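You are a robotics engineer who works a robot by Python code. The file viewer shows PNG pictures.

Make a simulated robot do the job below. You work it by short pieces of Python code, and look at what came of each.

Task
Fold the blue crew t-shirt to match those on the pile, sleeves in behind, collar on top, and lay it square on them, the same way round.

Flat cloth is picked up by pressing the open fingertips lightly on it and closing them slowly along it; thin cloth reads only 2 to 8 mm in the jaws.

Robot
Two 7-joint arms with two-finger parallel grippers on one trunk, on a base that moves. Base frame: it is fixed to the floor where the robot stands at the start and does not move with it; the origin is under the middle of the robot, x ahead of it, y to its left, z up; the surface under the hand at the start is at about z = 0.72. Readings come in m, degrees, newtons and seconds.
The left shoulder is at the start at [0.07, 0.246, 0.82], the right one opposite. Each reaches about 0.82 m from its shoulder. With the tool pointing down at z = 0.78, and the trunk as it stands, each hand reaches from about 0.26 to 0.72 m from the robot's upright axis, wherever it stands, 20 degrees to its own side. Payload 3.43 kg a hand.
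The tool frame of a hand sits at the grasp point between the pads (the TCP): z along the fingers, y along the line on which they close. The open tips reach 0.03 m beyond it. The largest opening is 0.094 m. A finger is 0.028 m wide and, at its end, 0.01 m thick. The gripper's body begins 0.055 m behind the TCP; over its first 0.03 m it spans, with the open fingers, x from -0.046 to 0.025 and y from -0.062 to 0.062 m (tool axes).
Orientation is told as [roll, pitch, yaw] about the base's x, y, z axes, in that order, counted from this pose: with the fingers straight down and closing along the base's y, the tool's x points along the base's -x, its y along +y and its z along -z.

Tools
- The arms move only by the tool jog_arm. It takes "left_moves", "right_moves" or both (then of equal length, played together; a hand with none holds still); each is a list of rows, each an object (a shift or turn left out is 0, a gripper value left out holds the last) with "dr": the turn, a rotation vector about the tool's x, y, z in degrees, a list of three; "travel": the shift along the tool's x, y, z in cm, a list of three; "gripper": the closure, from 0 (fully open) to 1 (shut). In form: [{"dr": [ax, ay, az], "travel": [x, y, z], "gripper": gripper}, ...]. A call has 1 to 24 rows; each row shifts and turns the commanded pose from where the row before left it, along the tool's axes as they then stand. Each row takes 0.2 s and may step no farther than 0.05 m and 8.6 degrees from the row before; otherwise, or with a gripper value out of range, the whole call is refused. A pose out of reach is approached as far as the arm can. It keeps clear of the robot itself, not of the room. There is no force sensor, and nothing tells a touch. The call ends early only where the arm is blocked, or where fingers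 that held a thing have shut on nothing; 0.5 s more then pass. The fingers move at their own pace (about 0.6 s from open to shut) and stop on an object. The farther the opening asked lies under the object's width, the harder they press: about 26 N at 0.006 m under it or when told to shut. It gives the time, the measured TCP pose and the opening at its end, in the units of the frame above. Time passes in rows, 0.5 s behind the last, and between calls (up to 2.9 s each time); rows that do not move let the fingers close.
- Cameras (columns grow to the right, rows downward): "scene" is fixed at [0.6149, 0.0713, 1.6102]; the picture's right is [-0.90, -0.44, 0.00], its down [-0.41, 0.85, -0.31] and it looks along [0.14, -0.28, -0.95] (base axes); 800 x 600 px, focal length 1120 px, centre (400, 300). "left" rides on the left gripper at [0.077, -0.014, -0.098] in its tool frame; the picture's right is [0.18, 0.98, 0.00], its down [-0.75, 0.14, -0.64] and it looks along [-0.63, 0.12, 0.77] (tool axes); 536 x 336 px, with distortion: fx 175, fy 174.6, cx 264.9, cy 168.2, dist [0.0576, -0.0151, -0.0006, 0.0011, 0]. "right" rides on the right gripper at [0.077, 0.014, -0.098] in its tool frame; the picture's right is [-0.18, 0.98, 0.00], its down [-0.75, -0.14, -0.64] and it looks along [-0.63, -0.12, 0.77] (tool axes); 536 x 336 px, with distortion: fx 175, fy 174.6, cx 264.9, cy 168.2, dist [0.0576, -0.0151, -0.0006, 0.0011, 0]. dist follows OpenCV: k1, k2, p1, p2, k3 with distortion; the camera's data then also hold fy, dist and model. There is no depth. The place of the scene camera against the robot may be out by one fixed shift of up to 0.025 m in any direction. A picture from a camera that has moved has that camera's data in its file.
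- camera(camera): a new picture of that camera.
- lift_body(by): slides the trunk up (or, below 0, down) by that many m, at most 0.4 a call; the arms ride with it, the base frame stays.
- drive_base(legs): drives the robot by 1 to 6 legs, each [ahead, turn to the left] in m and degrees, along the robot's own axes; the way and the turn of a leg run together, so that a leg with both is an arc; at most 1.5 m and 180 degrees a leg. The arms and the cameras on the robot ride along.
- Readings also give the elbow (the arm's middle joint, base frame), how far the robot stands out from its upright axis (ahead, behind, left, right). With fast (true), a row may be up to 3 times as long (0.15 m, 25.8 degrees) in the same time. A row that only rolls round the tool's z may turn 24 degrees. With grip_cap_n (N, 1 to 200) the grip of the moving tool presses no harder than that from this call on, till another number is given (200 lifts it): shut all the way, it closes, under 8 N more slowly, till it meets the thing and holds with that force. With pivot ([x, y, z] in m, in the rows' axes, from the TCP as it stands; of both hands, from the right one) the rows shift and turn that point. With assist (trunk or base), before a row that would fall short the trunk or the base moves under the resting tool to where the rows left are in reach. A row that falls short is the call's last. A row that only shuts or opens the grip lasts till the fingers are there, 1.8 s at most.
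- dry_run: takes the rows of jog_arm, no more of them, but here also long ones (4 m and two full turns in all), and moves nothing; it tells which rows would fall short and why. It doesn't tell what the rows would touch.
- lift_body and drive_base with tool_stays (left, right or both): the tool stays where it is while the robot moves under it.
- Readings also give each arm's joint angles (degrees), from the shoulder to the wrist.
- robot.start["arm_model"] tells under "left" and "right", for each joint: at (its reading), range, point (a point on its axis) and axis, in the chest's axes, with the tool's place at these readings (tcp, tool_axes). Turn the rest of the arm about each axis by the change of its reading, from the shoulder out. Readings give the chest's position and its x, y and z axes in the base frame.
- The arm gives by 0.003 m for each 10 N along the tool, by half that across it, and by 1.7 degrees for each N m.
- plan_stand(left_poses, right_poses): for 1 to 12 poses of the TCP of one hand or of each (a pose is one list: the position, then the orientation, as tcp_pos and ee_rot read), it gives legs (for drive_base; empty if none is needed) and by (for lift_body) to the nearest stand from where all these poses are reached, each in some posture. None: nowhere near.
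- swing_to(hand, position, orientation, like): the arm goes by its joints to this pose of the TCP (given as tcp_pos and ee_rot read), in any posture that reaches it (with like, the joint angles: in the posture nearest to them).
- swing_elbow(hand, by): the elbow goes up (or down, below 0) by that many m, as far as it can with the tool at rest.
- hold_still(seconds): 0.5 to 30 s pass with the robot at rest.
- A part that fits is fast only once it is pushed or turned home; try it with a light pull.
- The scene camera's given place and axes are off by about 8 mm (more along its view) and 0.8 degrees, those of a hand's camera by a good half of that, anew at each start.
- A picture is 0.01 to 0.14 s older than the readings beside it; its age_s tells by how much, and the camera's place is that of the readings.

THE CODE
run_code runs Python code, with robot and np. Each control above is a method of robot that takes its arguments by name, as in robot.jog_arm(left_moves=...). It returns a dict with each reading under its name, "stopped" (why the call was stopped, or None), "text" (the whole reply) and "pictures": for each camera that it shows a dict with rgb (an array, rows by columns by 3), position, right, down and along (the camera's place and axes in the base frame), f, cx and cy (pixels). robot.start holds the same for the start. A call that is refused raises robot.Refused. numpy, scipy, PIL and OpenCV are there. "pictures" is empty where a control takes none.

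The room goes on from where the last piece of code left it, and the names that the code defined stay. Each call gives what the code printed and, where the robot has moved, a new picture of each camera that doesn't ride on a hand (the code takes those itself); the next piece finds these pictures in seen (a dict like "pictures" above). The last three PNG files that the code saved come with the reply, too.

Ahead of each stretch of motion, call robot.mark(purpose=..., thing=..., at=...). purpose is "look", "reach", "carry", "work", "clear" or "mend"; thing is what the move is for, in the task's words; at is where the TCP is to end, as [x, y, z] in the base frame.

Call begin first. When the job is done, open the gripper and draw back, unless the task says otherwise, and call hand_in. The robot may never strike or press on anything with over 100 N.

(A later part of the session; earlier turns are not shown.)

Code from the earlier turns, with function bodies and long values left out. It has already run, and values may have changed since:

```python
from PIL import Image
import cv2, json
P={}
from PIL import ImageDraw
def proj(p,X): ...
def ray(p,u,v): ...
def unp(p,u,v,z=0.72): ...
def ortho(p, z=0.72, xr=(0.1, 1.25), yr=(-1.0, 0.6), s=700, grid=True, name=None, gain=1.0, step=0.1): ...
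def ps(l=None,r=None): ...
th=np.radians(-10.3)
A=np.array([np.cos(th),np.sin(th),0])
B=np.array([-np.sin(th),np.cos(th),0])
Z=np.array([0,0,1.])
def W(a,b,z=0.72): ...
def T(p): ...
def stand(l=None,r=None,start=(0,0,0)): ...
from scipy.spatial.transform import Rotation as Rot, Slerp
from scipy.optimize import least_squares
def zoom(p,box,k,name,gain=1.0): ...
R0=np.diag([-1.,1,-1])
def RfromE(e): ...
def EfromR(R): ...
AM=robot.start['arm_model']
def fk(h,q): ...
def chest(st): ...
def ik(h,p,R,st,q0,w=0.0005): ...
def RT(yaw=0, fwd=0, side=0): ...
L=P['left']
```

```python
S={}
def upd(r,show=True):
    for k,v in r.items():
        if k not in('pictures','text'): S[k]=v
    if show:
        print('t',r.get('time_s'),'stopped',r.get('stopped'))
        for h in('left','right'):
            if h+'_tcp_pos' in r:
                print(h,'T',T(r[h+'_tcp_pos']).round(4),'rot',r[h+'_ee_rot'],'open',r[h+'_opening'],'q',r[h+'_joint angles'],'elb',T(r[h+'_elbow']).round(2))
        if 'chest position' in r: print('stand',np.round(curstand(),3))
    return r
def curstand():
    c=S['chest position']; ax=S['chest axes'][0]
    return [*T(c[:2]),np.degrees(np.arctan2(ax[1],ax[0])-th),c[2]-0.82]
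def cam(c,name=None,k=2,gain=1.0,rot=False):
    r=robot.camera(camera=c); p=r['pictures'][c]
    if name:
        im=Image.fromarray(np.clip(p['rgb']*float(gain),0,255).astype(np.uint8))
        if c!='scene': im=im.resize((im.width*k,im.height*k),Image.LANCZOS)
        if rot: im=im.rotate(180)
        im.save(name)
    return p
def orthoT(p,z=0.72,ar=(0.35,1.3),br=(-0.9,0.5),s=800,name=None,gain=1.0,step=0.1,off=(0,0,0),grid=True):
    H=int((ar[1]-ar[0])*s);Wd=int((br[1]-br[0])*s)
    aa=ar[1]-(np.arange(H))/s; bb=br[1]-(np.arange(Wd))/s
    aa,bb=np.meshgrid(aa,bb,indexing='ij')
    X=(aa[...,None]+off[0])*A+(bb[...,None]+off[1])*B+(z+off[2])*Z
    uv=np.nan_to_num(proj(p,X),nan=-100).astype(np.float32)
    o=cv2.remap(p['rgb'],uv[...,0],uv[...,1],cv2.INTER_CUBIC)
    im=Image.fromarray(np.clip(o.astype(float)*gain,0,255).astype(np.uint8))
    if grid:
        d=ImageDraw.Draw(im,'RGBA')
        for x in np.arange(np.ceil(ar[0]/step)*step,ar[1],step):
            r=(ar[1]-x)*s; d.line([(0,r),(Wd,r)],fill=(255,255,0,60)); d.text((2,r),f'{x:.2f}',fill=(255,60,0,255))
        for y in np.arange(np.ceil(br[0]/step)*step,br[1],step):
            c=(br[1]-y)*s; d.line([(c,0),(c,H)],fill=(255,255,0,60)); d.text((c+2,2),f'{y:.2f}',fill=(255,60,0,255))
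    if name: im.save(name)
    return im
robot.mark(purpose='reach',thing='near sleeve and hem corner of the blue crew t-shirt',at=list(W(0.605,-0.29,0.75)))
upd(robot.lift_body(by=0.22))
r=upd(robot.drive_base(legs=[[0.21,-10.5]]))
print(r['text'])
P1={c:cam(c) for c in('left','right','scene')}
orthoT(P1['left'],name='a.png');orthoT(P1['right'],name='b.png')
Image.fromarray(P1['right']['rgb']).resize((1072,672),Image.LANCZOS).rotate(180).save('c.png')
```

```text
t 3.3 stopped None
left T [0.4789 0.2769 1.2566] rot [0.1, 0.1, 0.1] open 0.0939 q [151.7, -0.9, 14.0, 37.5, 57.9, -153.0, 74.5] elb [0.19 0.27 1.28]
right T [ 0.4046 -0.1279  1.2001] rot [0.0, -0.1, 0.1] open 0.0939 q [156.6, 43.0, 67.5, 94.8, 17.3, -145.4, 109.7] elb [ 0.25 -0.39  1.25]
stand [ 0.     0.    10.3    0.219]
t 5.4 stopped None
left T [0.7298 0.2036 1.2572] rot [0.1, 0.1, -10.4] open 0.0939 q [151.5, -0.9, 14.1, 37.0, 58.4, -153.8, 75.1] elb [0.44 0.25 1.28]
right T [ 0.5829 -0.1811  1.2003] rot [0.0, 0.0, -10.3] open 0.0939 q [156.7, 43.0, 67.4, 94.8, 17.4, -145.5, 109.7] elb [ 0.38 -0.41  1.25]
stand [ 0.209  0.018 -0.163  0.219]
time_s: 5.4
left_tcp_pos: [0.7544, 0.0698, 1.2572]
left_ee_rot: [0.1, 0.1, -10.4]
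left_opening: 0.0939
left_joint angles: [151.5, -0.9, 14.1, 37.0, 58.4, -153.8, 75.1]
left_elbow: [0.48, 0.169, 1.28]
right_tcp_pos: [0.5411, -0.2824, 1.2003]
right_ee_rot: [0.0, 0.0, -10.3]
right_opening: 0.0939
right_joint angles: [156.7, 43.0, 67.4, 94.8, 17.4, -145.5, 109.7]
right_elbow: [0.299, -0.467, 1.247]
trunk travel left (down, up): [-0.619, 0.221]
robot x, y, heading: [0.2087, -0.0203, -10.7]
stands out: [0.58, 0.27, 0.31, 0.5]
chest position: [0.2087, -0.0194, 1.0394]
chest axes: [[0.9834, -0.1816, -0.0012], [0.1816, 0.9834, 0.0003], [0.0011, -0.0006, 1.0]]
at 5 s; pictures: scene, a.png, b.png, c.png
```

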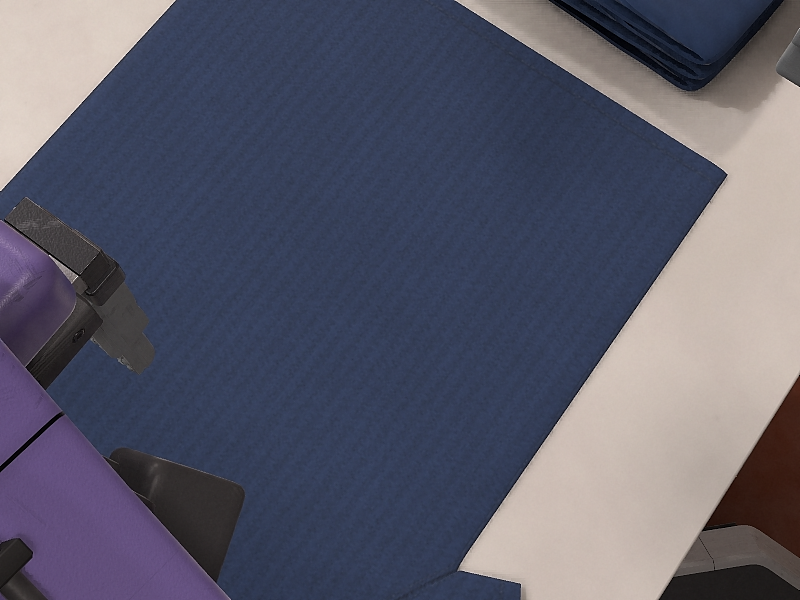

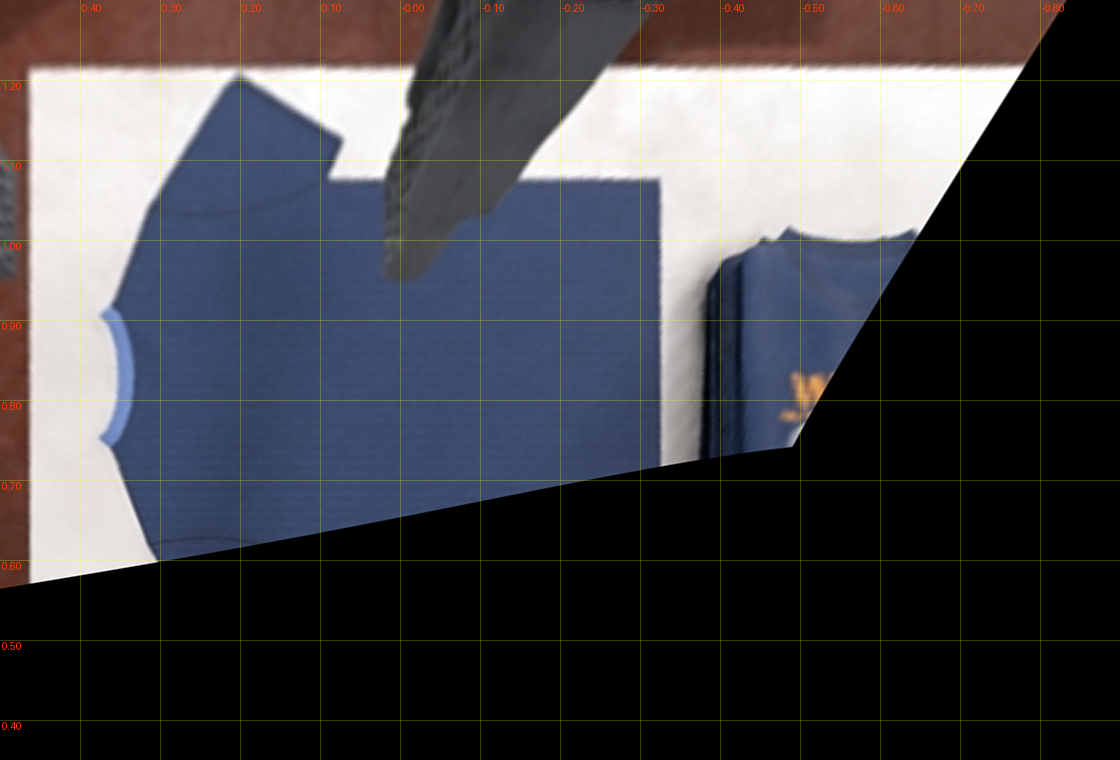

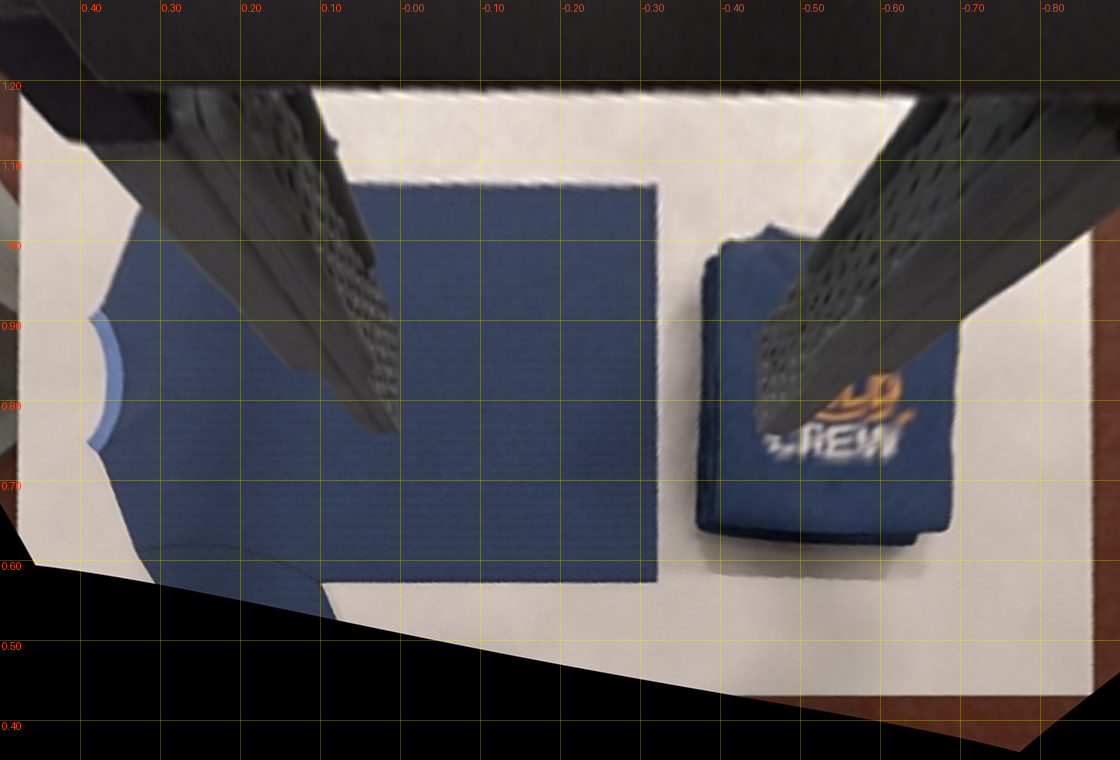

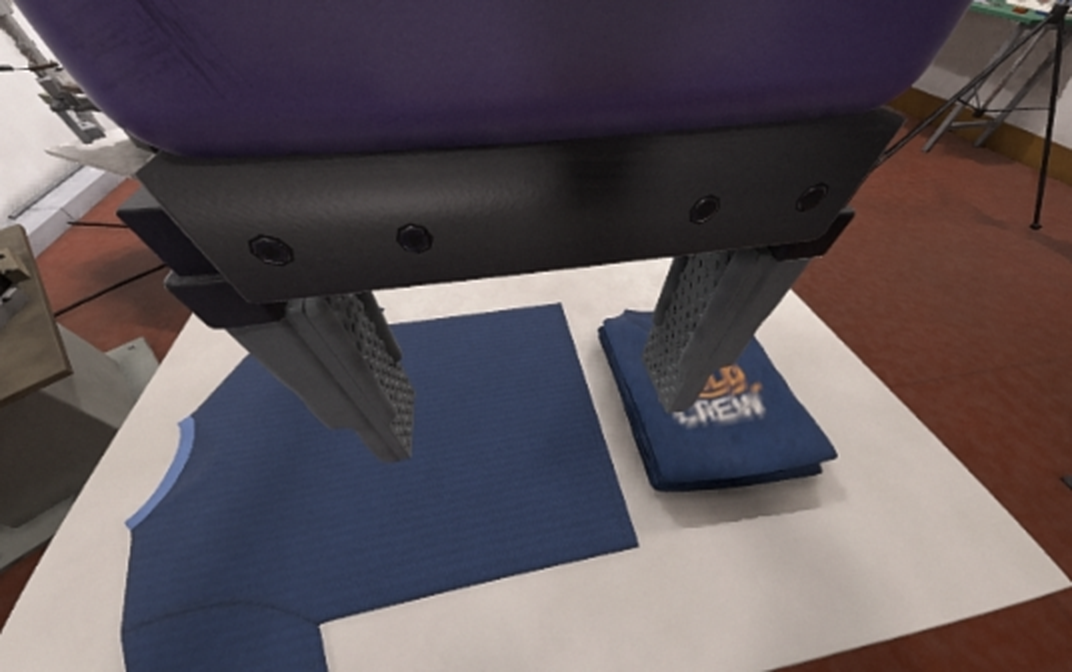

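```python
def hcat(ims,name):
    o=Image.new('RGB',(sum(i.width for i in ims),max(i.height for i in ims)));x=0
    for i in ims: o.paste(i,(x,0)); x+=i.width
    o.save(name)
kw=dict(ar=(0.55,1.05),br=(-0.72,-0.30),s=1300,step=0.05,gain=1.5)
hcat([orthoT(P1['right'],z=0.76,**kw),orthoT(P1['left'],z=0.76,**kw)],'a.png')
hcat([orthoT(P['right'],z=0.76,**kw),orthoT(P1['scene'],z=0.76,off=(0.024,0.002,0),**kw)],'b.png')
# sub-pixel edge fits of the flat shirt in each view
from scipy.ndimage import map_coordinates
def edgepts(p,p0,p1,n=15,z=0.722,w=0.035,off=(0,0)):
    p0=np.array(p0,float);p1=np.array(p1,float);d=(p1-p0)/np.linalg.norm(p1-p0);nn=np.array([-d[1],d[0]])
    g=p['rgb'][...,0].astype(float);out=[]
    for t in np.linspace(0,1,n):
        c=p0+t*(p1-p0)+np.array(off); ss=np.linspace(-w,w,141)
        X=np.array([W(*(c+s*nn),z) for s in ss]); uv=proj(p,X)
        if np.isnan(uv).any() or uv.min()<1 or uv[:,0].max()>g.shape[1]-2 or uv[:,1].max()>g.shape[0]-2: continue
        v=map_coordinates(g,[uv[:,1],uv[:,0]],order=1)
        lo,hi=v[:15].mean(),v[-15:].mean()
        if abs(lo-hi)<70: continue
        m=(v>(lo+hi)/2); k=np.nonzero(m[1:]!=m[:-1])[0]
        if len(k)!=1: continue
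        k=k[0]; f=((lo+hi)/2-v[k])/(v[k+1]-v[k]); out.append(uv[k]+f*(uv[k+1]-uv[k]))
    return np.array(out)
E={'near':((0.577,-0.28),(0.577,0.03)),'far':((1.075,-0.28),(1.075,0.03)),'hem':((0.62,-0.32),(1.03,-0.32)),'tleft':((0.5,0.463),(1.17,0.463)),'tfront':((0.432,-0.8),(0.432,0.1))}
views={'L0':P['left'],'R0':P['right'],'L1':P1['left'],'R1':P1['right'],'S':P['scene']}
OB={}
for vn,p in views.items():
    for en,(p0,p1) in E.items():
        uv=edgepts(p,p0,p1,n=25,off=(0.024,0) if vn=='S' else (0,0),w=0.025)
        if len(uv)>2:
            OB[vn,en]=uv
            X=np.array([T(unp(p,u,v,0.722)) for u,v in uv]); print(vn,en,len(uv),X[0,:2].round(4),X[-1,:2].round(4))
```

```text
L0 near 16 [ 0.58   -0.1637] [0.5801 0.03  ]
L0 far 14 [ 1.0698 -0.28  ] [ 1.067 -0.112]
L0 hem 3 [ 0.9958 -0.3226] [ 1.03   -0.3225]
L0 tleft 13 [0.5    0.4615] [0.835 0.461]
R0 near 22 [ 0.5721 -0.2541] [0.5729 0.0171]
R0 tleft 7 [0.5838 0.4722] [0.7512 0.4706]
R0 tfront 19 [ 0.4315 -0.575 ] [0.4324 0.1   ]
L1 far 12 [ 1.0753 -0.28  ] [1.0754 0.03  ]
L1 hem 18 [ 0.7396 -0.3229] [ 1.03   -0.3237]
L1 tleft 22 [0.5837 0.4622] [1.17   0.4627]
R1 near 25 [ 0.5715 -0.2799] [0.5717 0.03  ]
R1 far 25 [ 1.0662 -0.2799] [1.0696 0.03  ]
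R1 hem 25 [ 0.62   -0.3203] [ 1.03   -0.3198]
R1 tleft 18 [0.6674 0.4768] [1.142  0.4735]
R1 tfront 7 [ 0.4314 -0.7999] [ 0.4314 -0.5749]
S near 25 [ 0.6029 -0.28  ] [0.601 0.03 ]
S far 14 [ 1.1017 -0.138 ] [1.1018 0.0299]
S hem 13 [ 0.644  -0.3178] [ 0.849  -0.3183]
S tfront 4 [ 0.4634 -0.125 ] [ 0.4625 -0.0125]
at 5 s; pictures: a.png, b.png
```

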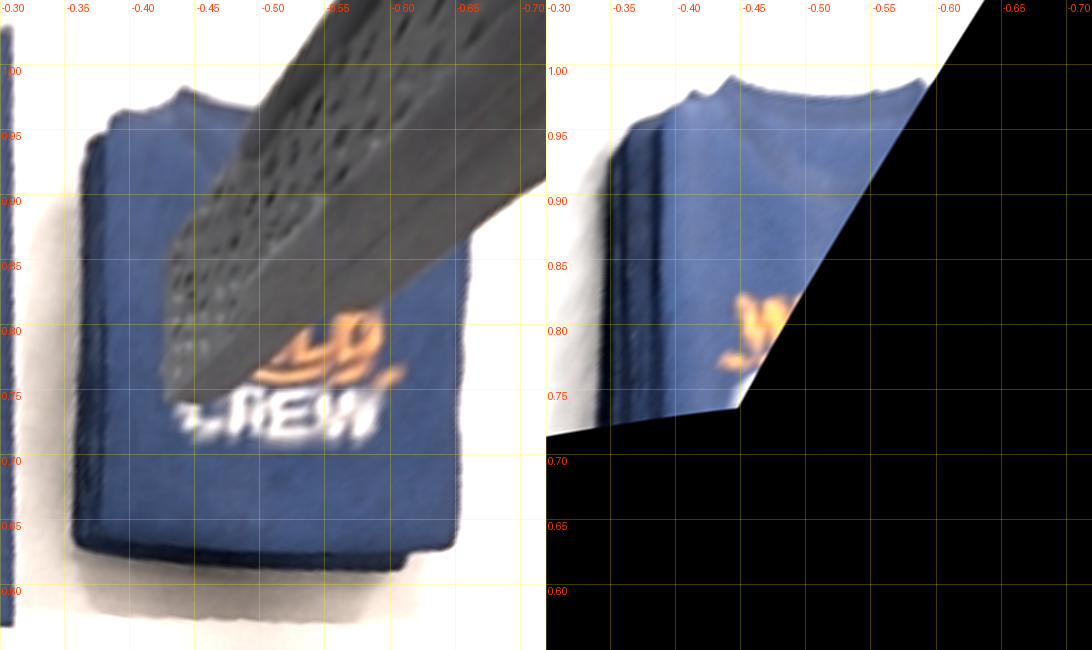

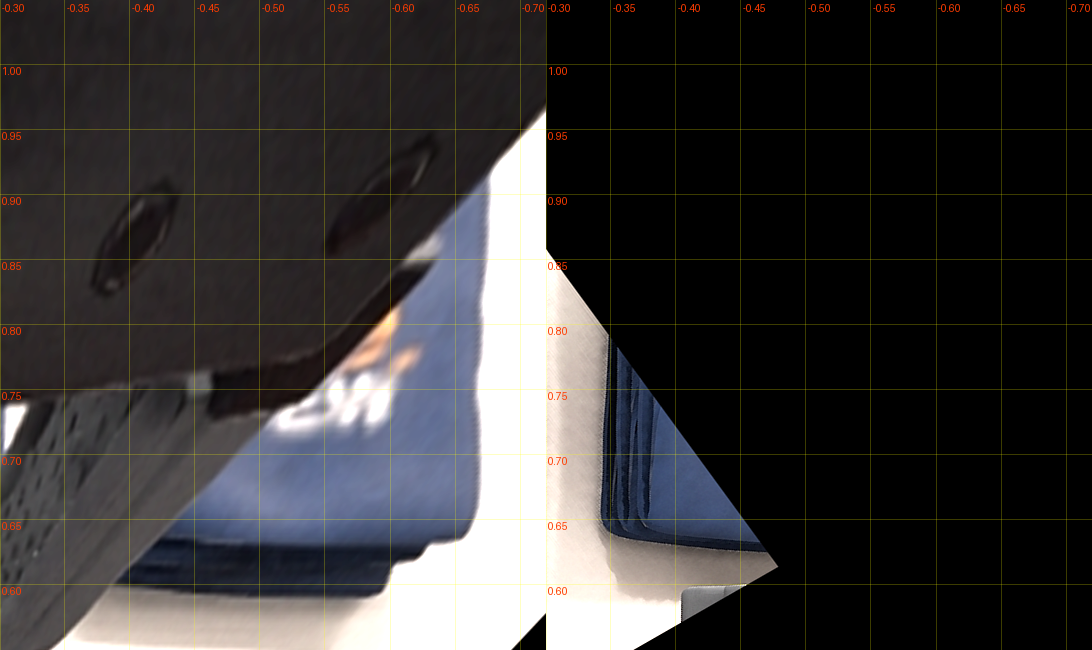

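```python
from scipy.interpolate import PchipInterpolator
CMD={}
def sync(h=None):
    for hh in ([h] if h else ['left','right']):
        g=CMD[hh][2] if hh in CMD else 0.0
        CMD[hh]=(np.array(S[hh+'_tcp_pos'],float),RfromE(S[hh+'_ee_rot']),g)
sync()
def G(w): return float(np.clip(1-w/0.094,0,1))
def ease(n):
    t=np.linspace(0,1,n+1)[1:]
    return 0.5*t+0.5*(3*t*t-2*t**3)
def path(h,wps,n,smooth=True,times=None,start=None):
    """wps: list of (pos(world),R or None,g or None); returns n poses on a smooth curve"""
    p0,Rr,g=start or CMD[h]; ps=[p0];Rs=[Rr];gs=[g]
    for p,R,gg in wps:
        ps.append(np.array(p,float) if p is not None else ps[-1]);Rs.append(R if R is not None else Rs[-1]);gs.append(gg if gg is not None else gs[-1])
    ps=np.array(ps);RR=Rot.from_matrix(np.array(Rs))
    if times is None:
        d=np.maximum(np.maximum(np.linalg.norm(np.diff(ps,axis=0),axis=1)/0.05,np.degrees((RR[:-1].inv()*RR[1:]).magnitude())/8.6),0.05)
        k=np.r_[0,np.cumsum(d)]/d.sum()
    else: k=np.r_[0,times]/times[-1]
    s=np.clip(ease(n) if smooth else np.linspace(0,1,n+1)[1:],0,1); k[-1]=1
    Tp=np.array([T(p) for p in ps])
    pp=PchipInterpolator(k,Tp)(s); rr=Slerp(k,RR)(s).as_matrix(); gg=np.interp(s,k,gs)
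    return [(W(*pp[i]),rr[i],float(gg[i])) for i in range(n)]
def rows(h,poses,start=None):
    p,R,g=start or CMD[h]; out=[]
    for pn,Rn,gn in poses:
        out.append({'travel':[round(float(x),4) for x in R.T@(pn-p)*100],'dr':[round(float(x),4) for x in np.degrees(Rot.from_matrix(R.T@Rn).as_rotvec())],'gripper':round(float(np.clip(gn,0,1)),4)})
        p,R=pn,Rn
    return out
def stats(rs): return round(max(np.linalg.norm(r['travel']) for r in rs),2),round(max(np.linalg.norm(r['dr']) for r in rs),2)
def dry(l=None,r=None):
    kw={}
    if l: kw['left_moves']=rows('left',l); print('L',stats(kw['left_moves']))
    if r: kw['right_moves']=rows('right',r); print('R',stats(kw['right_moves']))
    print(robot.dry_run(**kw)['text'])
def go(l=None,r=None,**k):
    kw=dict(k)
    if l: kw['left_moves']=rows('left',l)
    if r: kw['right_moves']=rows('right',r)
    o=robot.jog_arm(**kw); upd(o)
    for h,pz in(('left',l),('right',r)):
        if pz:
            CMD[h]=pz[-1]
            print(h,'err mm',((T(S[h+'_tcp_pos'])-T(pz[-1][0]))*1000).round(1),'deg',np.degrees(Rot.from_matrix(pz[-1][1].T@RfromE(S[h+'_ee_rot'])).as_rotvec()).round(1))
    if o['stopped']: print(o['text'])
    return o
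def simik(h,poses,st,q=None,every=1):
    q=np.array(q if q is not None else S[h+'_joint angles'],float);out=[]
    for i,(p,R,g) in enumerate(poses):
        q,e,er,pts=ik(h,p,R,st,q); out.append(pts)
        if i%every==0 or i==len(poses)-1: print(h[0],i,T(p).round(3),q.round(0),round(e*1000,1),round(er,1),'elb',T(pts[3]).round(2))
    return q
w0=0.046
Lg=(0.475+w0/2,0.19); Rg=(0.586+w0/2,-0.298)
l=path('left',[(W(Lg[0]+0.02,Lg[1],0.90),RT(-80),G(w0)),(W(*Lg,0.785),RT(-90),None)],16)
r=path('right',[(W(Rg[0],Rg[1],0.90),RT(80),G(w0)),(W(*Rg,0.785),RT(90),None)],16)
dry(l,r)
simik('left',l,curstand(),every=3);simik('right',r,curstand(),every=3)
```

```text
L (np.float64(4.12), np.float64(7.79))
R (np.float64(3.47), np.float64(7.77))
left hand would fall short: row 13, 14, 15, 16 (row 13: joint 4 at its end (1 is at the shoulder); short by 0.024 m and 2.0 degrees; the last pose is in reach with the trunk moved by 0.05 m; with assist the robot looks for a place from which the rows are in reach)
l 0 [0.715 0.202 1.244] [ 158.    0.   14.   50.   48. -141.   62.] 0.1 0.0 elb [0.41 0.26 1.3 ]
l 3 [0.656 0.198 1.18 ] [ 168.   20.   33.   83.   17. -119.   49.] 0.0 0.0 elb [0.36 0.35 1.31]
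l 6 [0.592 0.193 1.085] [ 168.   39.   43.  113.   -3. -105.   39.] 0.0 0.0 elb [0.35 0.43 1.27]
l 9 [0.541 0.191 0.973] [160.  50.  45. 135. -23. -92.  24.] 0.0 0.0 elb [0.37 0.47 1.22]
l 12 [0.511 0.19  0.867] [139.  53.  47. 142. -48. -83.  16.] 13.8 1.7 elb [0.42 0.48 1.17]
l 15 [0.498 0.19  0.785] [113.  55.  53. 142. -71. -82.  17.] 16.6 2.0 elb [0.46 0.49 1.09]
r 0 [ 0.585 -0.191  1.192] [ 155.   45.   69.   96.   16. -146.  107.] 0.0 0.0 elb [ 0.38 -0.41  1.24]
r 3 [ 0.594 -0.23   1.147] [ 146.   56.   75.  104.    9. -148.   92.] 0.0 0.0 elb [ 0.39 -0.45  1.19]
r 6 [ 0.603 -0.269  1.068] [ 129.   68.   84.  113.   -5. -145.   66.] 0.0 0.0 elb [ 0.38 -0.49  1.12]
r 9 [ 0.608 -0.293  0.969] [ 111.   78.   88.  122.  -28. -131.   28.] 0.0 0.0 elb [ 0.36 -0.5   1.07]
r 12 [ 0.609 -0.298  0.87 ] [  99.   81.   85.  126.  -50. -112.   -2.] 0.0 0.0 elb [ 0.35 -0.51  1.05]
r 15 [ 0.609 -0.298  0.785] [ 89.  80.  79. 125. -67. -97. -16.] 0.0 0.0 elb [ 0.35 -0.51  1.03]
at 5 s; pictures: scene
```

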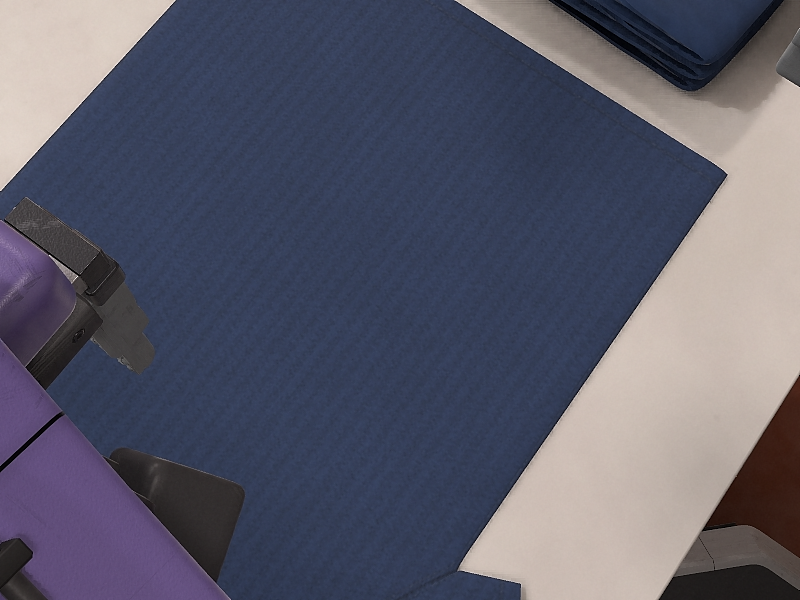

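```python
robot.mark(purpose='reach',thing='near sleeve and hem corner of the blue crew t-shirt',at=list(W(*Lg,0.75)))
upd(robot.lift_body(by=0.05)); sync()
Lg=(0.502,0.195)
l=path('left',[(W(Lg[0]+0.06,Lg[1],0.90),RT(-80),G(w0)),(W(Lg[0]+0.003,Lg[1],0.775),RT(-90),None)],17)
r=path('right',[(W(Rg[0],Rg[1],0.90),RT(80),G(w0)),(W(*Rg,0.775),RT(90),None)],17)
o=robot.dry_run(left_moves=rows('left',l),right_moves=rows('right',r)); print(o['text'], {k:v for k,v in o.items() if k!='text'})
if 'fall short' not in o['text'] or 'no row' in o['text'].lower():
    go(l,r)
    P2={c:cam(c,c+'.png') for c in('left','right')}
```

```text
t 6.5 stopped None
left T [0.7282 0.203  1.3075] rot [0.2, 0.1, -10.5] open 0.0939 q [151.6, -0.9, 14.2, 37.2, 58.0, -153.4, 74.9] elb [0.44 0.25 1.33]
right T [ 0.5809 -0.1808  1.2497] rot [0.0, -0.1, -10.4] open 0.0939 q [156.5, 43.2, 67.6, 95.1, 17.2, -145.3, 109.8] elb [ 0.38 -0.41  1.3 ]
stand [ 0.207  0.018 -0.198  0.27 ]
every row is in reach {'stopped': None, 'every row is in reach': '', 'pictures': {}}
t 10.5 stopped None
left T [0.5052 0.1941 0.7752] rot [0.0, 0.1, -100.3] open 0.0471 q [125.1, 37.4, 28.4, 140.9, -87.7, -52.8, 17.1] elb [0.49 0.43 1.2 ]
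right T [ 0.6098 -0.2986  0.7761] rot [0.0, -0.1, 79.6] open 0.0452 q [82.9, 77.3, 75.9, 120.7, -77.2, -86.5, -19.4] elb [ 0.37 -0.5   1.07]
stand [ 0.207  0.018 -0.192  0.269]
left err mm [ 0.2 -0.9  0.2] deg [ 0.   0.1 -0. ]
right err mm [ 0.8 -0.6  1.1] deg [ 0.  -0.1  0.1]
at 11 s; pictures: scene, left.png, right.png
```

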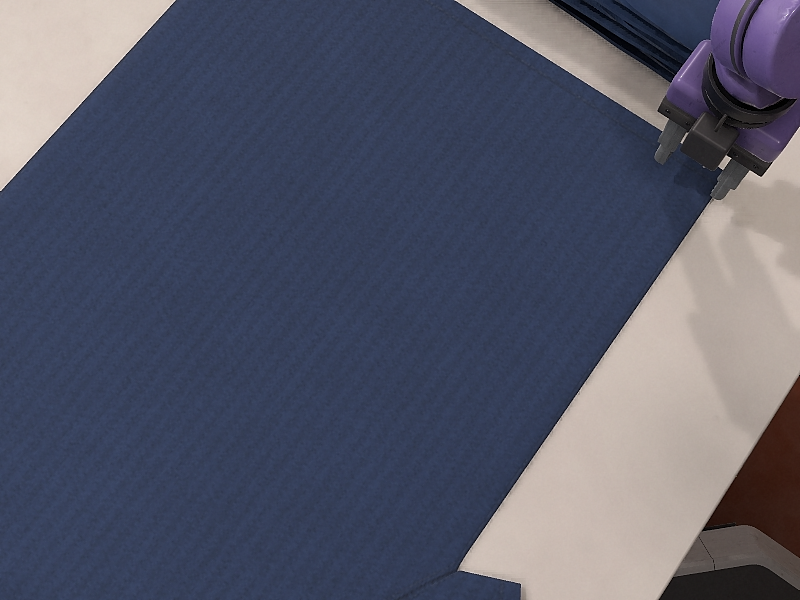

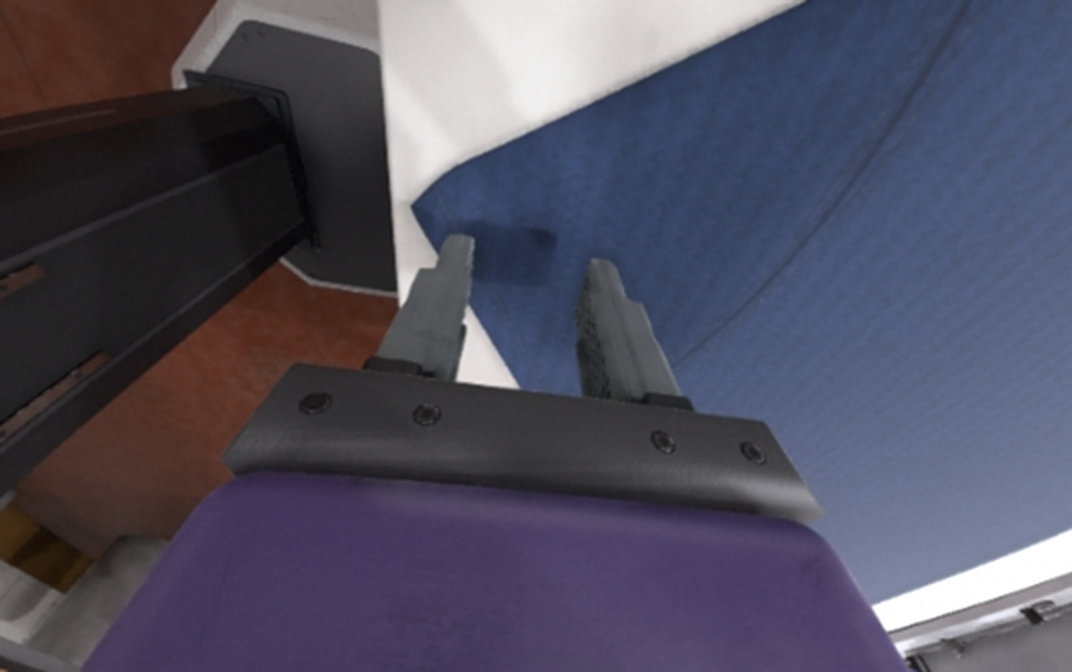

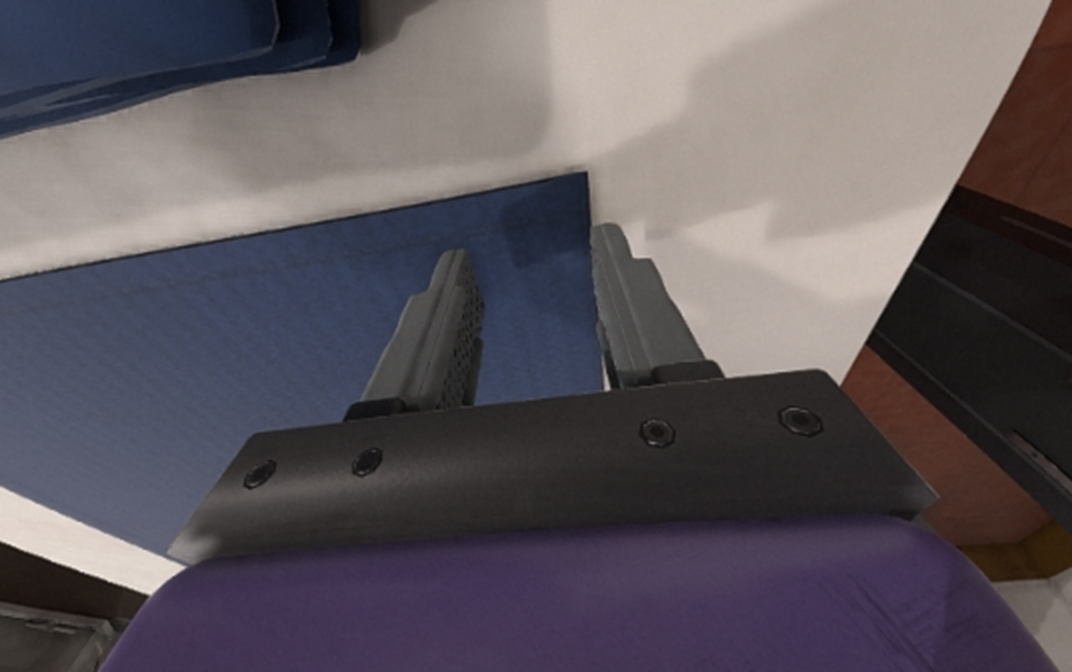

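```python
E['sltop']=((0.480,0.235),(0.60,0.312)); E['cuff']=((0.46,0.193),(0.52,0.095))
views.update({'L2':P2['left'],'R2':P2['right']})
OB={}
for vn,p in views.items():
    for en,(p0,p1) in E.items():
        if vn in('L2','R2'):
            if en in('far','tleft'): continue
            if en=='hem': p0,p1=(0.585,-0.32),(0.78,-0.32)
            if en=='tfront': p0,p1=((0.432,0.15),(0.432,0.28)) if vn=='L2' else ((0.432,-0.4),(0.432,-0.2))
            if en=='near': p0,p1=(0.575,-0.313),(0.575,-0.298)
        uv=edgepts(p,p0,p1,n=25,off=(0.026,0) if vn=='S' else (0,0),w=0.025 if vn[-1]!='2' else 0.012)
        if len(uv)>2: OB[vn,en]=uv
def adj(p,x):
    q=dict(p); M=np.array([p['right'],p['down'],p['along']]).T
    U,_,Vt=np.linalg.svd(M); M=U@Vt
    M2=M@Rot.from_rotvec(x[3:6]).as_matrix()
    q['position']=p['position']+M@x[:3]; q['right'],q['down'],q['along']=M2.T; return q
en_=list(E)
NRM={}
for k,uv in OB.items():
    p=views[k[0]]; q=dict(p,right=np.array([1.,0,0]),down=np.array([0,1.,0]),along=np.array([0,0,1.]))
    NRM[k]=np.array([ray(q,u,v) for u,v in uv])
def res(x,verbose=False):
    cs={'L':x[0:6],'R':x[6:12],'S':x[12:18]}; z=x[18]; out=[]
    for (vn,en),d in NRM.items():
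        p=adj(views[vn],cs[vn[0]]); M=np.array([p['right'],p['down'],p['along']])
        D=d@M; zz=z+(0 if en[0]=='t' else 0.0015); t=(zz-p['position'][2])/D[:,2]; X=p['position']+t[:,None]*D
        X=np.c_[X@A,X@B]; i=en_.index(en); p0,p1=map(np.array,E[en]); dd=(p1-p0)/np.linalg.norm(p1-p0); nn=np.array([-dd[1],dd[0]])
        e=(X-p0)@nn-x[19+2*i]-x[20+2*i]*((X-p0)@dd)
        sig=np.maximum(t/p['f']*0.5,0.001)*np.sqrt(len(d)/3)
        if verbose: print(vn,en,len(d),(e.mean()*1000).round(1),(e.std()*1000).round(1))
        out.append(e/sig)
    pr=np.r_[[0.003]*3,[0.005]*3,[0.003]*3,[0.005]*3,[0.015]*3,[0.009]*3]
    return np.r_[np.concatenate(out),x[:18]/pr,(z-0.72)/0.01]
x0=np.zeros(19+2*len(E));x0[18]=0.72
s=least_squares(res,x0,loss='soft_l1'); res(s.x,True); X=s.x
cov=np.linalg.inv(s.jac.T@s.jac)
print('z',X[18],np.sqrt(cov[18,18])); print(X[:18].reshape(3,6).round(4)); print({e:X[19+2*i:21+2*i].round(4) for i,e in enumerate(en_)})
CAL={'left':X[0:6],'right':X[6:12],'scene':X[12:18]}
for h,uvs in(('left',[(458,237),(600,260)]),('right',[(455,250),(606,225)])):
    for cal in (np.zeros(6),CAL[h]):
        p=adj(P2[h],cal); print(h,[((T(unp(p,u/2-.25,v/2-.25,S[h+'_tcp_pos'][2]-0.03))-T(S[h+'_tcp_pos']))*1000).round(1) for u,v in uvs])
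p=adj(P1['scene'],CAL['scene']); print([T(unp(p,u,v,0.746)).round(4) for u,v in[(660,163),(716,198)]])
```

```text
L0 near 16 -0.2 0.7
L0 far 14 0.5 0.8
L0 hem 3 -0.7 0.3
L0 tleft 13 -0.8 0.3
L0 sltop 25 0.2 0.3
L0 cuff 24 -0.2 0.2
R0 near 22 -1.4 0.9
R0 tleft 7 0.4 0.2
R0 tfront 19 0.3 0.4
R0 sltop 25 0.1 0.2
R0 cuff 22 -0.5 2.7
L1 far 12 -1.5 3.0
L1 hem 18 1.0 0.5
L1 tleft 22 0.2 0.3
R1 near 25 0.0 1.2
R1 far 25 0.3 0.6
R1 hem 25 -0.1 1.0
R1 tleft 18 0.0 0.5
R1 tfront 7 0.8 0.2
S near 25 -0.1 0.6
S far 14 -0.0 0.1
S hem 13 0.0 0.3
S tfront 4 0.0 0.2
L2 tfront 19 0.3 0.1
L2 sltop 13 -0.2 0.1
L2 cuff 13 0.2 0.7
R2 near 25 2.2 5.9
R2 tfront 16 -1.2 0.1
z 0.7145182450438398 0.0032554363412968398
[[ 0.0016  0.0006 -0.0026  0.0002  0.0036  0.0013]
 [-0.004   0.0018  0.0102 -0.0034  0.0013 -0.003 ]
 [ 0.0109  0.0059  0.0055 -0.0027  0.011   0.0065]]
{'near': array([-0.0019, -0.0099]), 'far': array([-0.0021, -0.0059]), 'hem': array([-0.0043, -0.0045]), 'tleft': array([0.007 , 0.0023]), 'tfront': array([-0.0107,  0.0013]), 'sltop': array([-0.001 , -0.0075]), 'cuff': array([-0.0036,  0.0131])}
left [array([-31.4,  14.6, -30. ]), array([ 25.3,  15.2, -30. ])]
left [array([-29.7,  15.1, -30. ]), array([ 28. ,  15.7, -30. ])]
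right [array([ 26.2, -21.5, -30. ]), array([-32.3, -20.4, -30. ])]
right [array([ 29.6, -16.7, -30. ]), array([-26. , -15.9, -30. ])]
[array([ 0.6314, -0.2808,  0.746 ]), array([ 0.5769, -0.2809,  0.746 ])]
at 11 s; pictures: none, as the robot has not moved
```

```python
for k in [('R0','tfront'),('R2','near'),('R0','cuff')]: NRM.pop(k,None)
def nr(p,u,v): return ray(dict(p,right=np.array([1.,0,0]),down=np.array([0,1.,0]),along=np.array([0,0,1.])),u,v)
h2=lambda u,v:(u/2-.25,v/2-.25)
NRM['R2','near']=np.array([nr(P2['right'],*h2(*x)) for x in[(587.5,173),(589,200),(604,385)]])
NRM['R2','hem']=np.array([nr(P2['right'],*h2(*x)) for x in[(587,171),(300,222),(2,281)]])
tips=[('L2','left',[(458,237),(600,260)],0.0471),('R2','right',[(455,250),(606,225)],0.0452)]
POSE2={h:(np.array(S[h+'_tcp_pos']),RfromE(S[h+'_ee_rot'])) for h in('left','right')}
def res2(x,verbose=False):
    out=[res(x[:-2],verbose)]
    for vn,h,uvs,w in tips:
        p=adj(views[vn],x[0:6] if h=='left' else x[6:12]); c,R=POSE2[h]
        for sg,uv in zip((-1,1),uvs):
            e=proj(p,c+R@np.array([x[-2],sg*(w/2+x[-1]),0.03]))-np.array(h2(*uv)); out.append(e/0.8)
            if verbose: print(h,e.round(1))
    out.append([(x[-2]-0.01)/0.004,(x[-1]-0.0045)/0.0008])
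    return np.concatenate(out)
s=least_squares(res2,np.r_[x0,0.01,0.0045],loss='soft_l1'); res2(s.x,True); X=s.x
cov=np.linalg.inv(s.jac.T@s.jac)
print('z',X[18],np.sqrt(cov[18,18]),X[-2:]); print(X[:18].reshape(3,6).round(4)); print({e:X[19+2*i:21+2*i].round(4) for i,e in enumerate(en_)})
CAL={'left':X[0:6],'right':X[6:12],'scene':X[12:18]}
p=adj(P1['scene'],CAL['scene']); print([T(unp(p,u,v,0.746)).round(4) for u,v in[(660,163),(716,198)]])
```

```text
L0 near 16 -0.1 0.2
L0 far 14 0.8 0.9
L0 hem 3 -0.6 0.3
L0 tleft 13 0.1 0.2
L0 sltop 25 0.5 0.2
L0 cuff 24 -0.1 0.3
R0 near 22 0.3 0.3
R0 tleft 7 0.3 0.3
R0 sltop 25 -0.3 0.2
L1 far 12 -1.5 3.0
L1 hem 18 0.3 0.3
L1 tleft 22 -0.2 0.6
R1 near 25 0.1 0.3
R1 far 25 0.2 0.5
R1 hem 25 0.0 0.5
R1 tleft 18 -0.2 0.3
R1 tfront 7 -0.0 0.1
S near 25 0.2 0.1
S far 14 -0.1 0.1
S hem 13 0.0 0.1
S tfront 4 -0.2 0.2
L2 tfront 19 0.0 0.1
L2 sltop 13 -0.2 0.1
L2 cuff 13 0.0 0.6
R2 tfront 16 0.1 0.1
R2 near 3 -0.3 0.1
R2 hem 3 0.2 0.9
left [ 0.3 -0.4]
left [0.2 0.6]
right [0.  0.5]
right [-0.5 -0.3]
z 0.7177487456990934 0.002803288852244206 [0.01433283 0.00527204]
[[ 0.0024  0.0011 -0.0016 -0.0014  0.0024 -0.0027]
 [-0.0013  0.0029  0.0099 -0.0066 -0.0003 -0.0039]
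 [ 0.0114  0.0034  0.0025 -0.0039  0.0084 -0.0016]]
{'near': array([-0.0068,  0.0053]), 'far': array([-0.0045, -0.0018]), 'hem': array([-0.004 , -0.0006]), 'tleft': array([0.0047, 0.0031]), 'tfront': array([-0.0128,  0.002 ]), 'sltop': array([-0.0017, -0.0064]), 'cuff': array([-0.0024,  0.02  ])}
[array([ 0.6352, -0.2827,  0.746 ]), array([ 0.5805, -0.2833,  0.746 ])]
at 11 s; pictures: none, as the robot has not moved
```

```python
def camc(c,name=None,**k): return adj(cam(c,name,**k),CAL[c])
Rg=(0.606,-0.300)
l=path('left',[(W(*Lg,0.748),RT(-90),None)],4)
r=path('right',[(W(*Rg,0.748),RT(90),None)],4)
go(l,r)
def two(name='two.png',box=(130,40,400,230),k=2,gain=1.3):
    ps={c:camc(c) for c in('left','right')}
    hcat([Image.fromarray(np.clip(ps[c]['rgb'][box[1]:box[3],box[0]:box[2]]*gain,0,255).astype(np.uint8)).resize(((box[2]-box[0])*k,(box[3]-box[1])*k),Image.LANCZOS) for c in ps],name); return ps
P3=two(k=3,box=(170,60,370,210))
```

```text
t 12.0 stopped None
left T [0.5026 0.194  0.7521] rot [0.1, 0.0, -100.3] open 0.0445 q [119.7, 36.4, 28.3, 138.8, -93.6, -52.0, 20.2] elb [0.5  0.42 1.19]
right T [ 0.6068 -0.2997  0.7523] rot [-0.5, -0.2, 79.6] open 0.0452 q [80.7, 76.5, 74.0, 119.5, -81.7, -81.8, -20.6] elb [ 0.37 -0.5   1.07]
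stand [ 0.206  0.019 -0.186  0.269]
left err mm [ 0.6 -1.   4.1] deg [-0.1 -0.  -0. ]
right err mm [0.8 0.3 4.3] deg [ 0.5 -0.2  0.1]
at 12 s; pictures: scene, two.png
```

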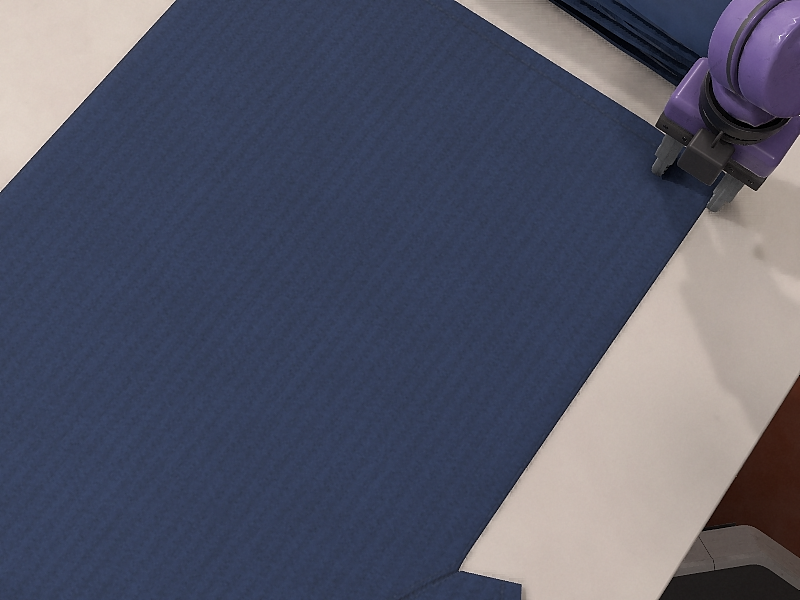

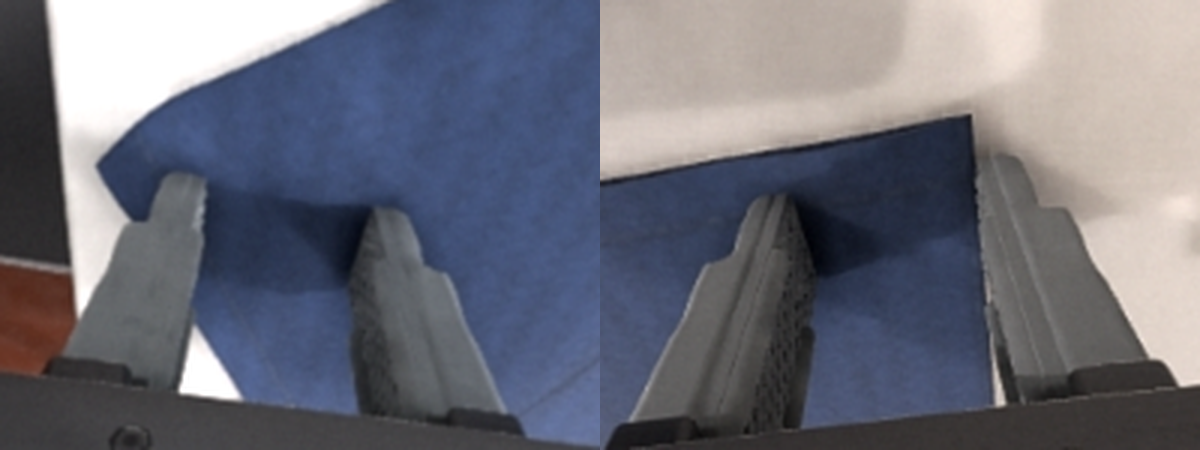

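```python
robot.mark(purpose='reach',thing='near sleeve and hem corner of the blue crew t-shirt',at=list(W(Lg[0]+0.021,Lg[1],0.752)))
def pinch(h,shift,z,n=8,rest=2):
    p,R,g=CMD[h]; t0=T(p); out=[]
    for i in range(1,n+1):
        f=i/n; zz=t0[2]+(z-t0[2])*min(1,i/2)
        out.append((W(t0[0]+shift[0]*f,t0[1]+shift[1]*f,zz),R,g+(1-g)*f))
    return out+[out[-1]]*rest
go(pinch('left',(0.021,0),0.7498),pinch('right',(0.021,0),0.7498))
P4=two(k=3,box=(170,60,370,210))
```

```text
t 14.1 stopped None
left T [0.5227 0.1942 0.7524] rot [0.0, -0.2, -100.3] open 0.0053 q [120.0, 36.1, 28.8, 135.5, -89.6, -50.9, 15.2] elb [0.5  0.42 1.19]
right T [ 0.6266 -0.2997  0.7527] rot [0.0, 0.2, 79.6] open 0.0042 q [81.7, 73.0, 74.1, 115.1, -79.2, -82.7, -21.6] elb [ 0.39 -0.5   1.06]
stand [ 0.206  0.019 -0.192  0.269]
left err mm [-0.3 -0.8  2.6] deg [ 0.  -0.2  0. ]
right err mm [-0.4  0.3  2.9] deg [-0.   0.2  0.1]
at 14 s; pictures: scene, two.png
```

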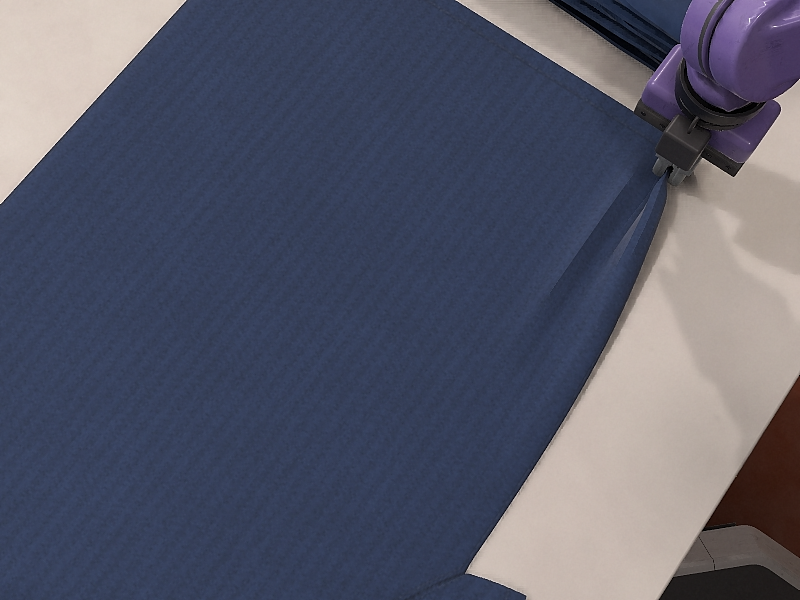

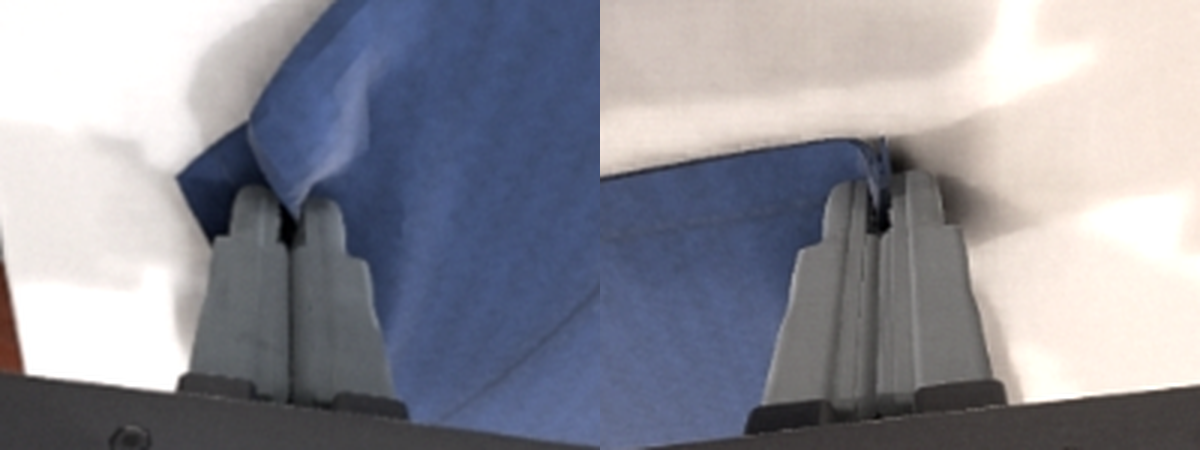

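```python
ps=adj(seen['scene'],CAL['scene'])
uv=edgepts(ps,(1.075,-0.15),(1.075,0.03),n=6,z=0.7225,w=0.025); print([T(unp(ps,u,v,0.7225))[:2].round(4) for u,v in uv])
ZT=0.722
def tipP(a,b,h,R): return W(a,b,ZT+h)-R[:,2]*0.03   # TCP for a fingertip at (a,b), h over the table
def arc(af,rho,b,phis,sgn,Rf,k=0.88,h_end=0.015):
    out=[]
    for ph in phis:
        f=np.radians(ph); rr=rho*(1-(1-k)*np.sin(f)**0.7) if 0<ph<180 else rho
        R=Rf(ph); out.append((tipP(af-sgn*rr*np.cos(f),b,rr*np.sin(f)+h_end*(ph/180)**3,R),R,1.0))
    return out
AF=0.693
phis=ease(12)*105
l=arc(AF,AF-0.5227,0.195,phis,1,lambda ph:RT(-90,-25*ph/105*0.8))
r=arc(AF,AF-0.6266,-0.300,phis,1,lambda ph:RT(90,-25*ph/105),k=0.92)
dry(l,r)
simik('left',l,curstand(),every=3);simik('right',r,curstand(),every=3)
```

```text
[array([ 1.0702, -0.15  ]), array([ 1.0703, -0.114 ]), array([ 1.0702, -0.078 ]), array([ 1.0702, -0.042 ]), array([ 1.0701, -0.006 ]), array([1.0701, 0.03  ])]
L (np.float64(3.01), np.float64(2.07))
R (np.float64(1.28), np.float64(2.59))
every row is in reach
l 0 [0.528 0.195 0.768] [123.  37.  30. 135. -83. -53.  11.] 0.0 0.0 elb [0.49 0.43 1.2 ]
l 3 [0.561 0.195 0.833] [130.  41.  35. 130. -56. -65.  -5.] 0.0 0.0 elb [0.47 0.44 1.22]
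l 6 [0.631 0.195 0.887] [129.  38.  42. 112. -33. -81. -16.] 0.0 0.0 elb [0.48 0.43 1.22]
l 9 [0.708 0.195 0.902] [121.  29.  46.  87. -19. -95. -23.] 0.0 0.0 elb [0.52 0.38 1.21]
l 11 [0.742 0.195 0.898] [ 115.   23.   47.   74.  -13. -102.  -26.] 0.0 0.0 elb [0.53 0.36 1.19]
r 0 [ 0.629 -0.3    0.758] [ 82.  73.  74. 114. -76. -85. -22.] 0.0 0.0 elb [ 0.39 -0.5   1.07]
r 3 [ 0.643 -0.3    0.784] [ 86.  68.  75. 108. -64. -94. -22.] 0.0 0.0 elb [ 0.41 -0.49  1.07]
r 6 [ 0.673 -0.3    0.807] [  89.   60.   75.   96.  -50. -106.  -22.] 0.0 0.0 elb [ 0.44 -0.46  1.08]
r 9 [ 0.707 -0.3    0.813] [  89.   50.   75.   80.  -39. -115.  -24.] 0.0 0.0 elb [ 0.48 -0.43  1.08]
r 11 [ 0.722 -0.3    0.811] [  89.   45.   74.   72.  -35. -119.  -25.] 0.0 0.0 elb [ 0.5  -0.41  1.08]
at 14 s; pictures: scene
```

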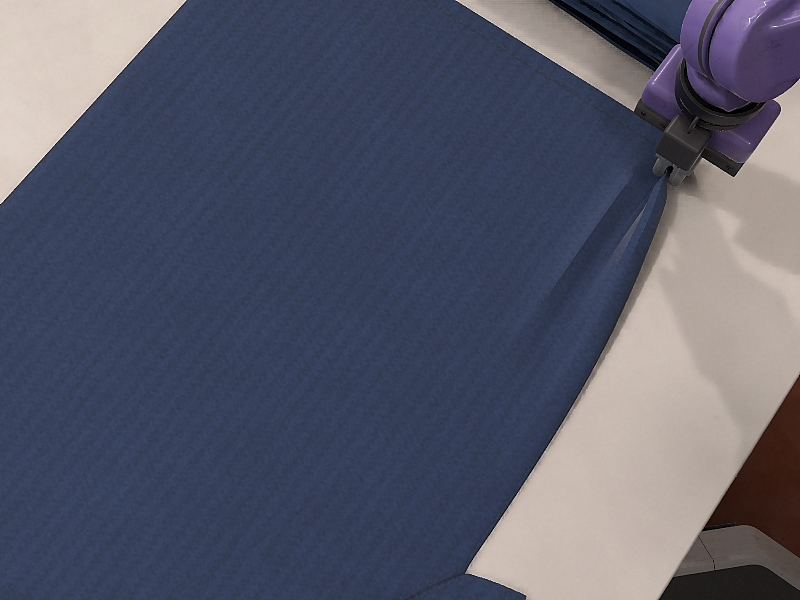

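```python
AF=0.690
robot.mark(purpose='work',thing='near side and sleeve of the blue crew t-shirt',at=list(W(0.86,0.195,0.765)))
phis=10+ease(12)*95
l=arc(AF,0.172,0.195,phis,1,lambda ph:RT(-90,-20*(ph-10)/95))
r=arc(AF,0.068,-0.300,phis,1,lambda ph:RT(90,-25*(ph-10)/95),k=0.92)
go(l,r)
P5={c:camc(c,c+'.png') for c in('left','right')}
```

```text
t 17.2 stopped None
left T [0.7398 0.1948 0.9001] rot [-20.0, -0.4, -100.3] open 0.0038 q [117.1, 22.6, 44.0, 75.4, -11.6, -100.1, -27.4] elb [0.53 0.36 1.2 ]
right T [ 0.7187 -0.3002  0.8139] rot [24.8, -0.2, 79.6] open 0.0042 q [88.7, 46.2, 74.6, 73.3, -34.7, -118.8, -24.2] elb [ 0.5  -0.42  1.08]
stand [ 0.208  0.018 -0.192  0.269]
left err mm [ 0.2 -0.2  0.3] deg [ 0.  -0.4  0.1]
right err mm [-0.2 -0.2  1.2] deg [ 0.2 -0.2  0. ]
at 18 s; pictures: scene, left.png, right.png
```

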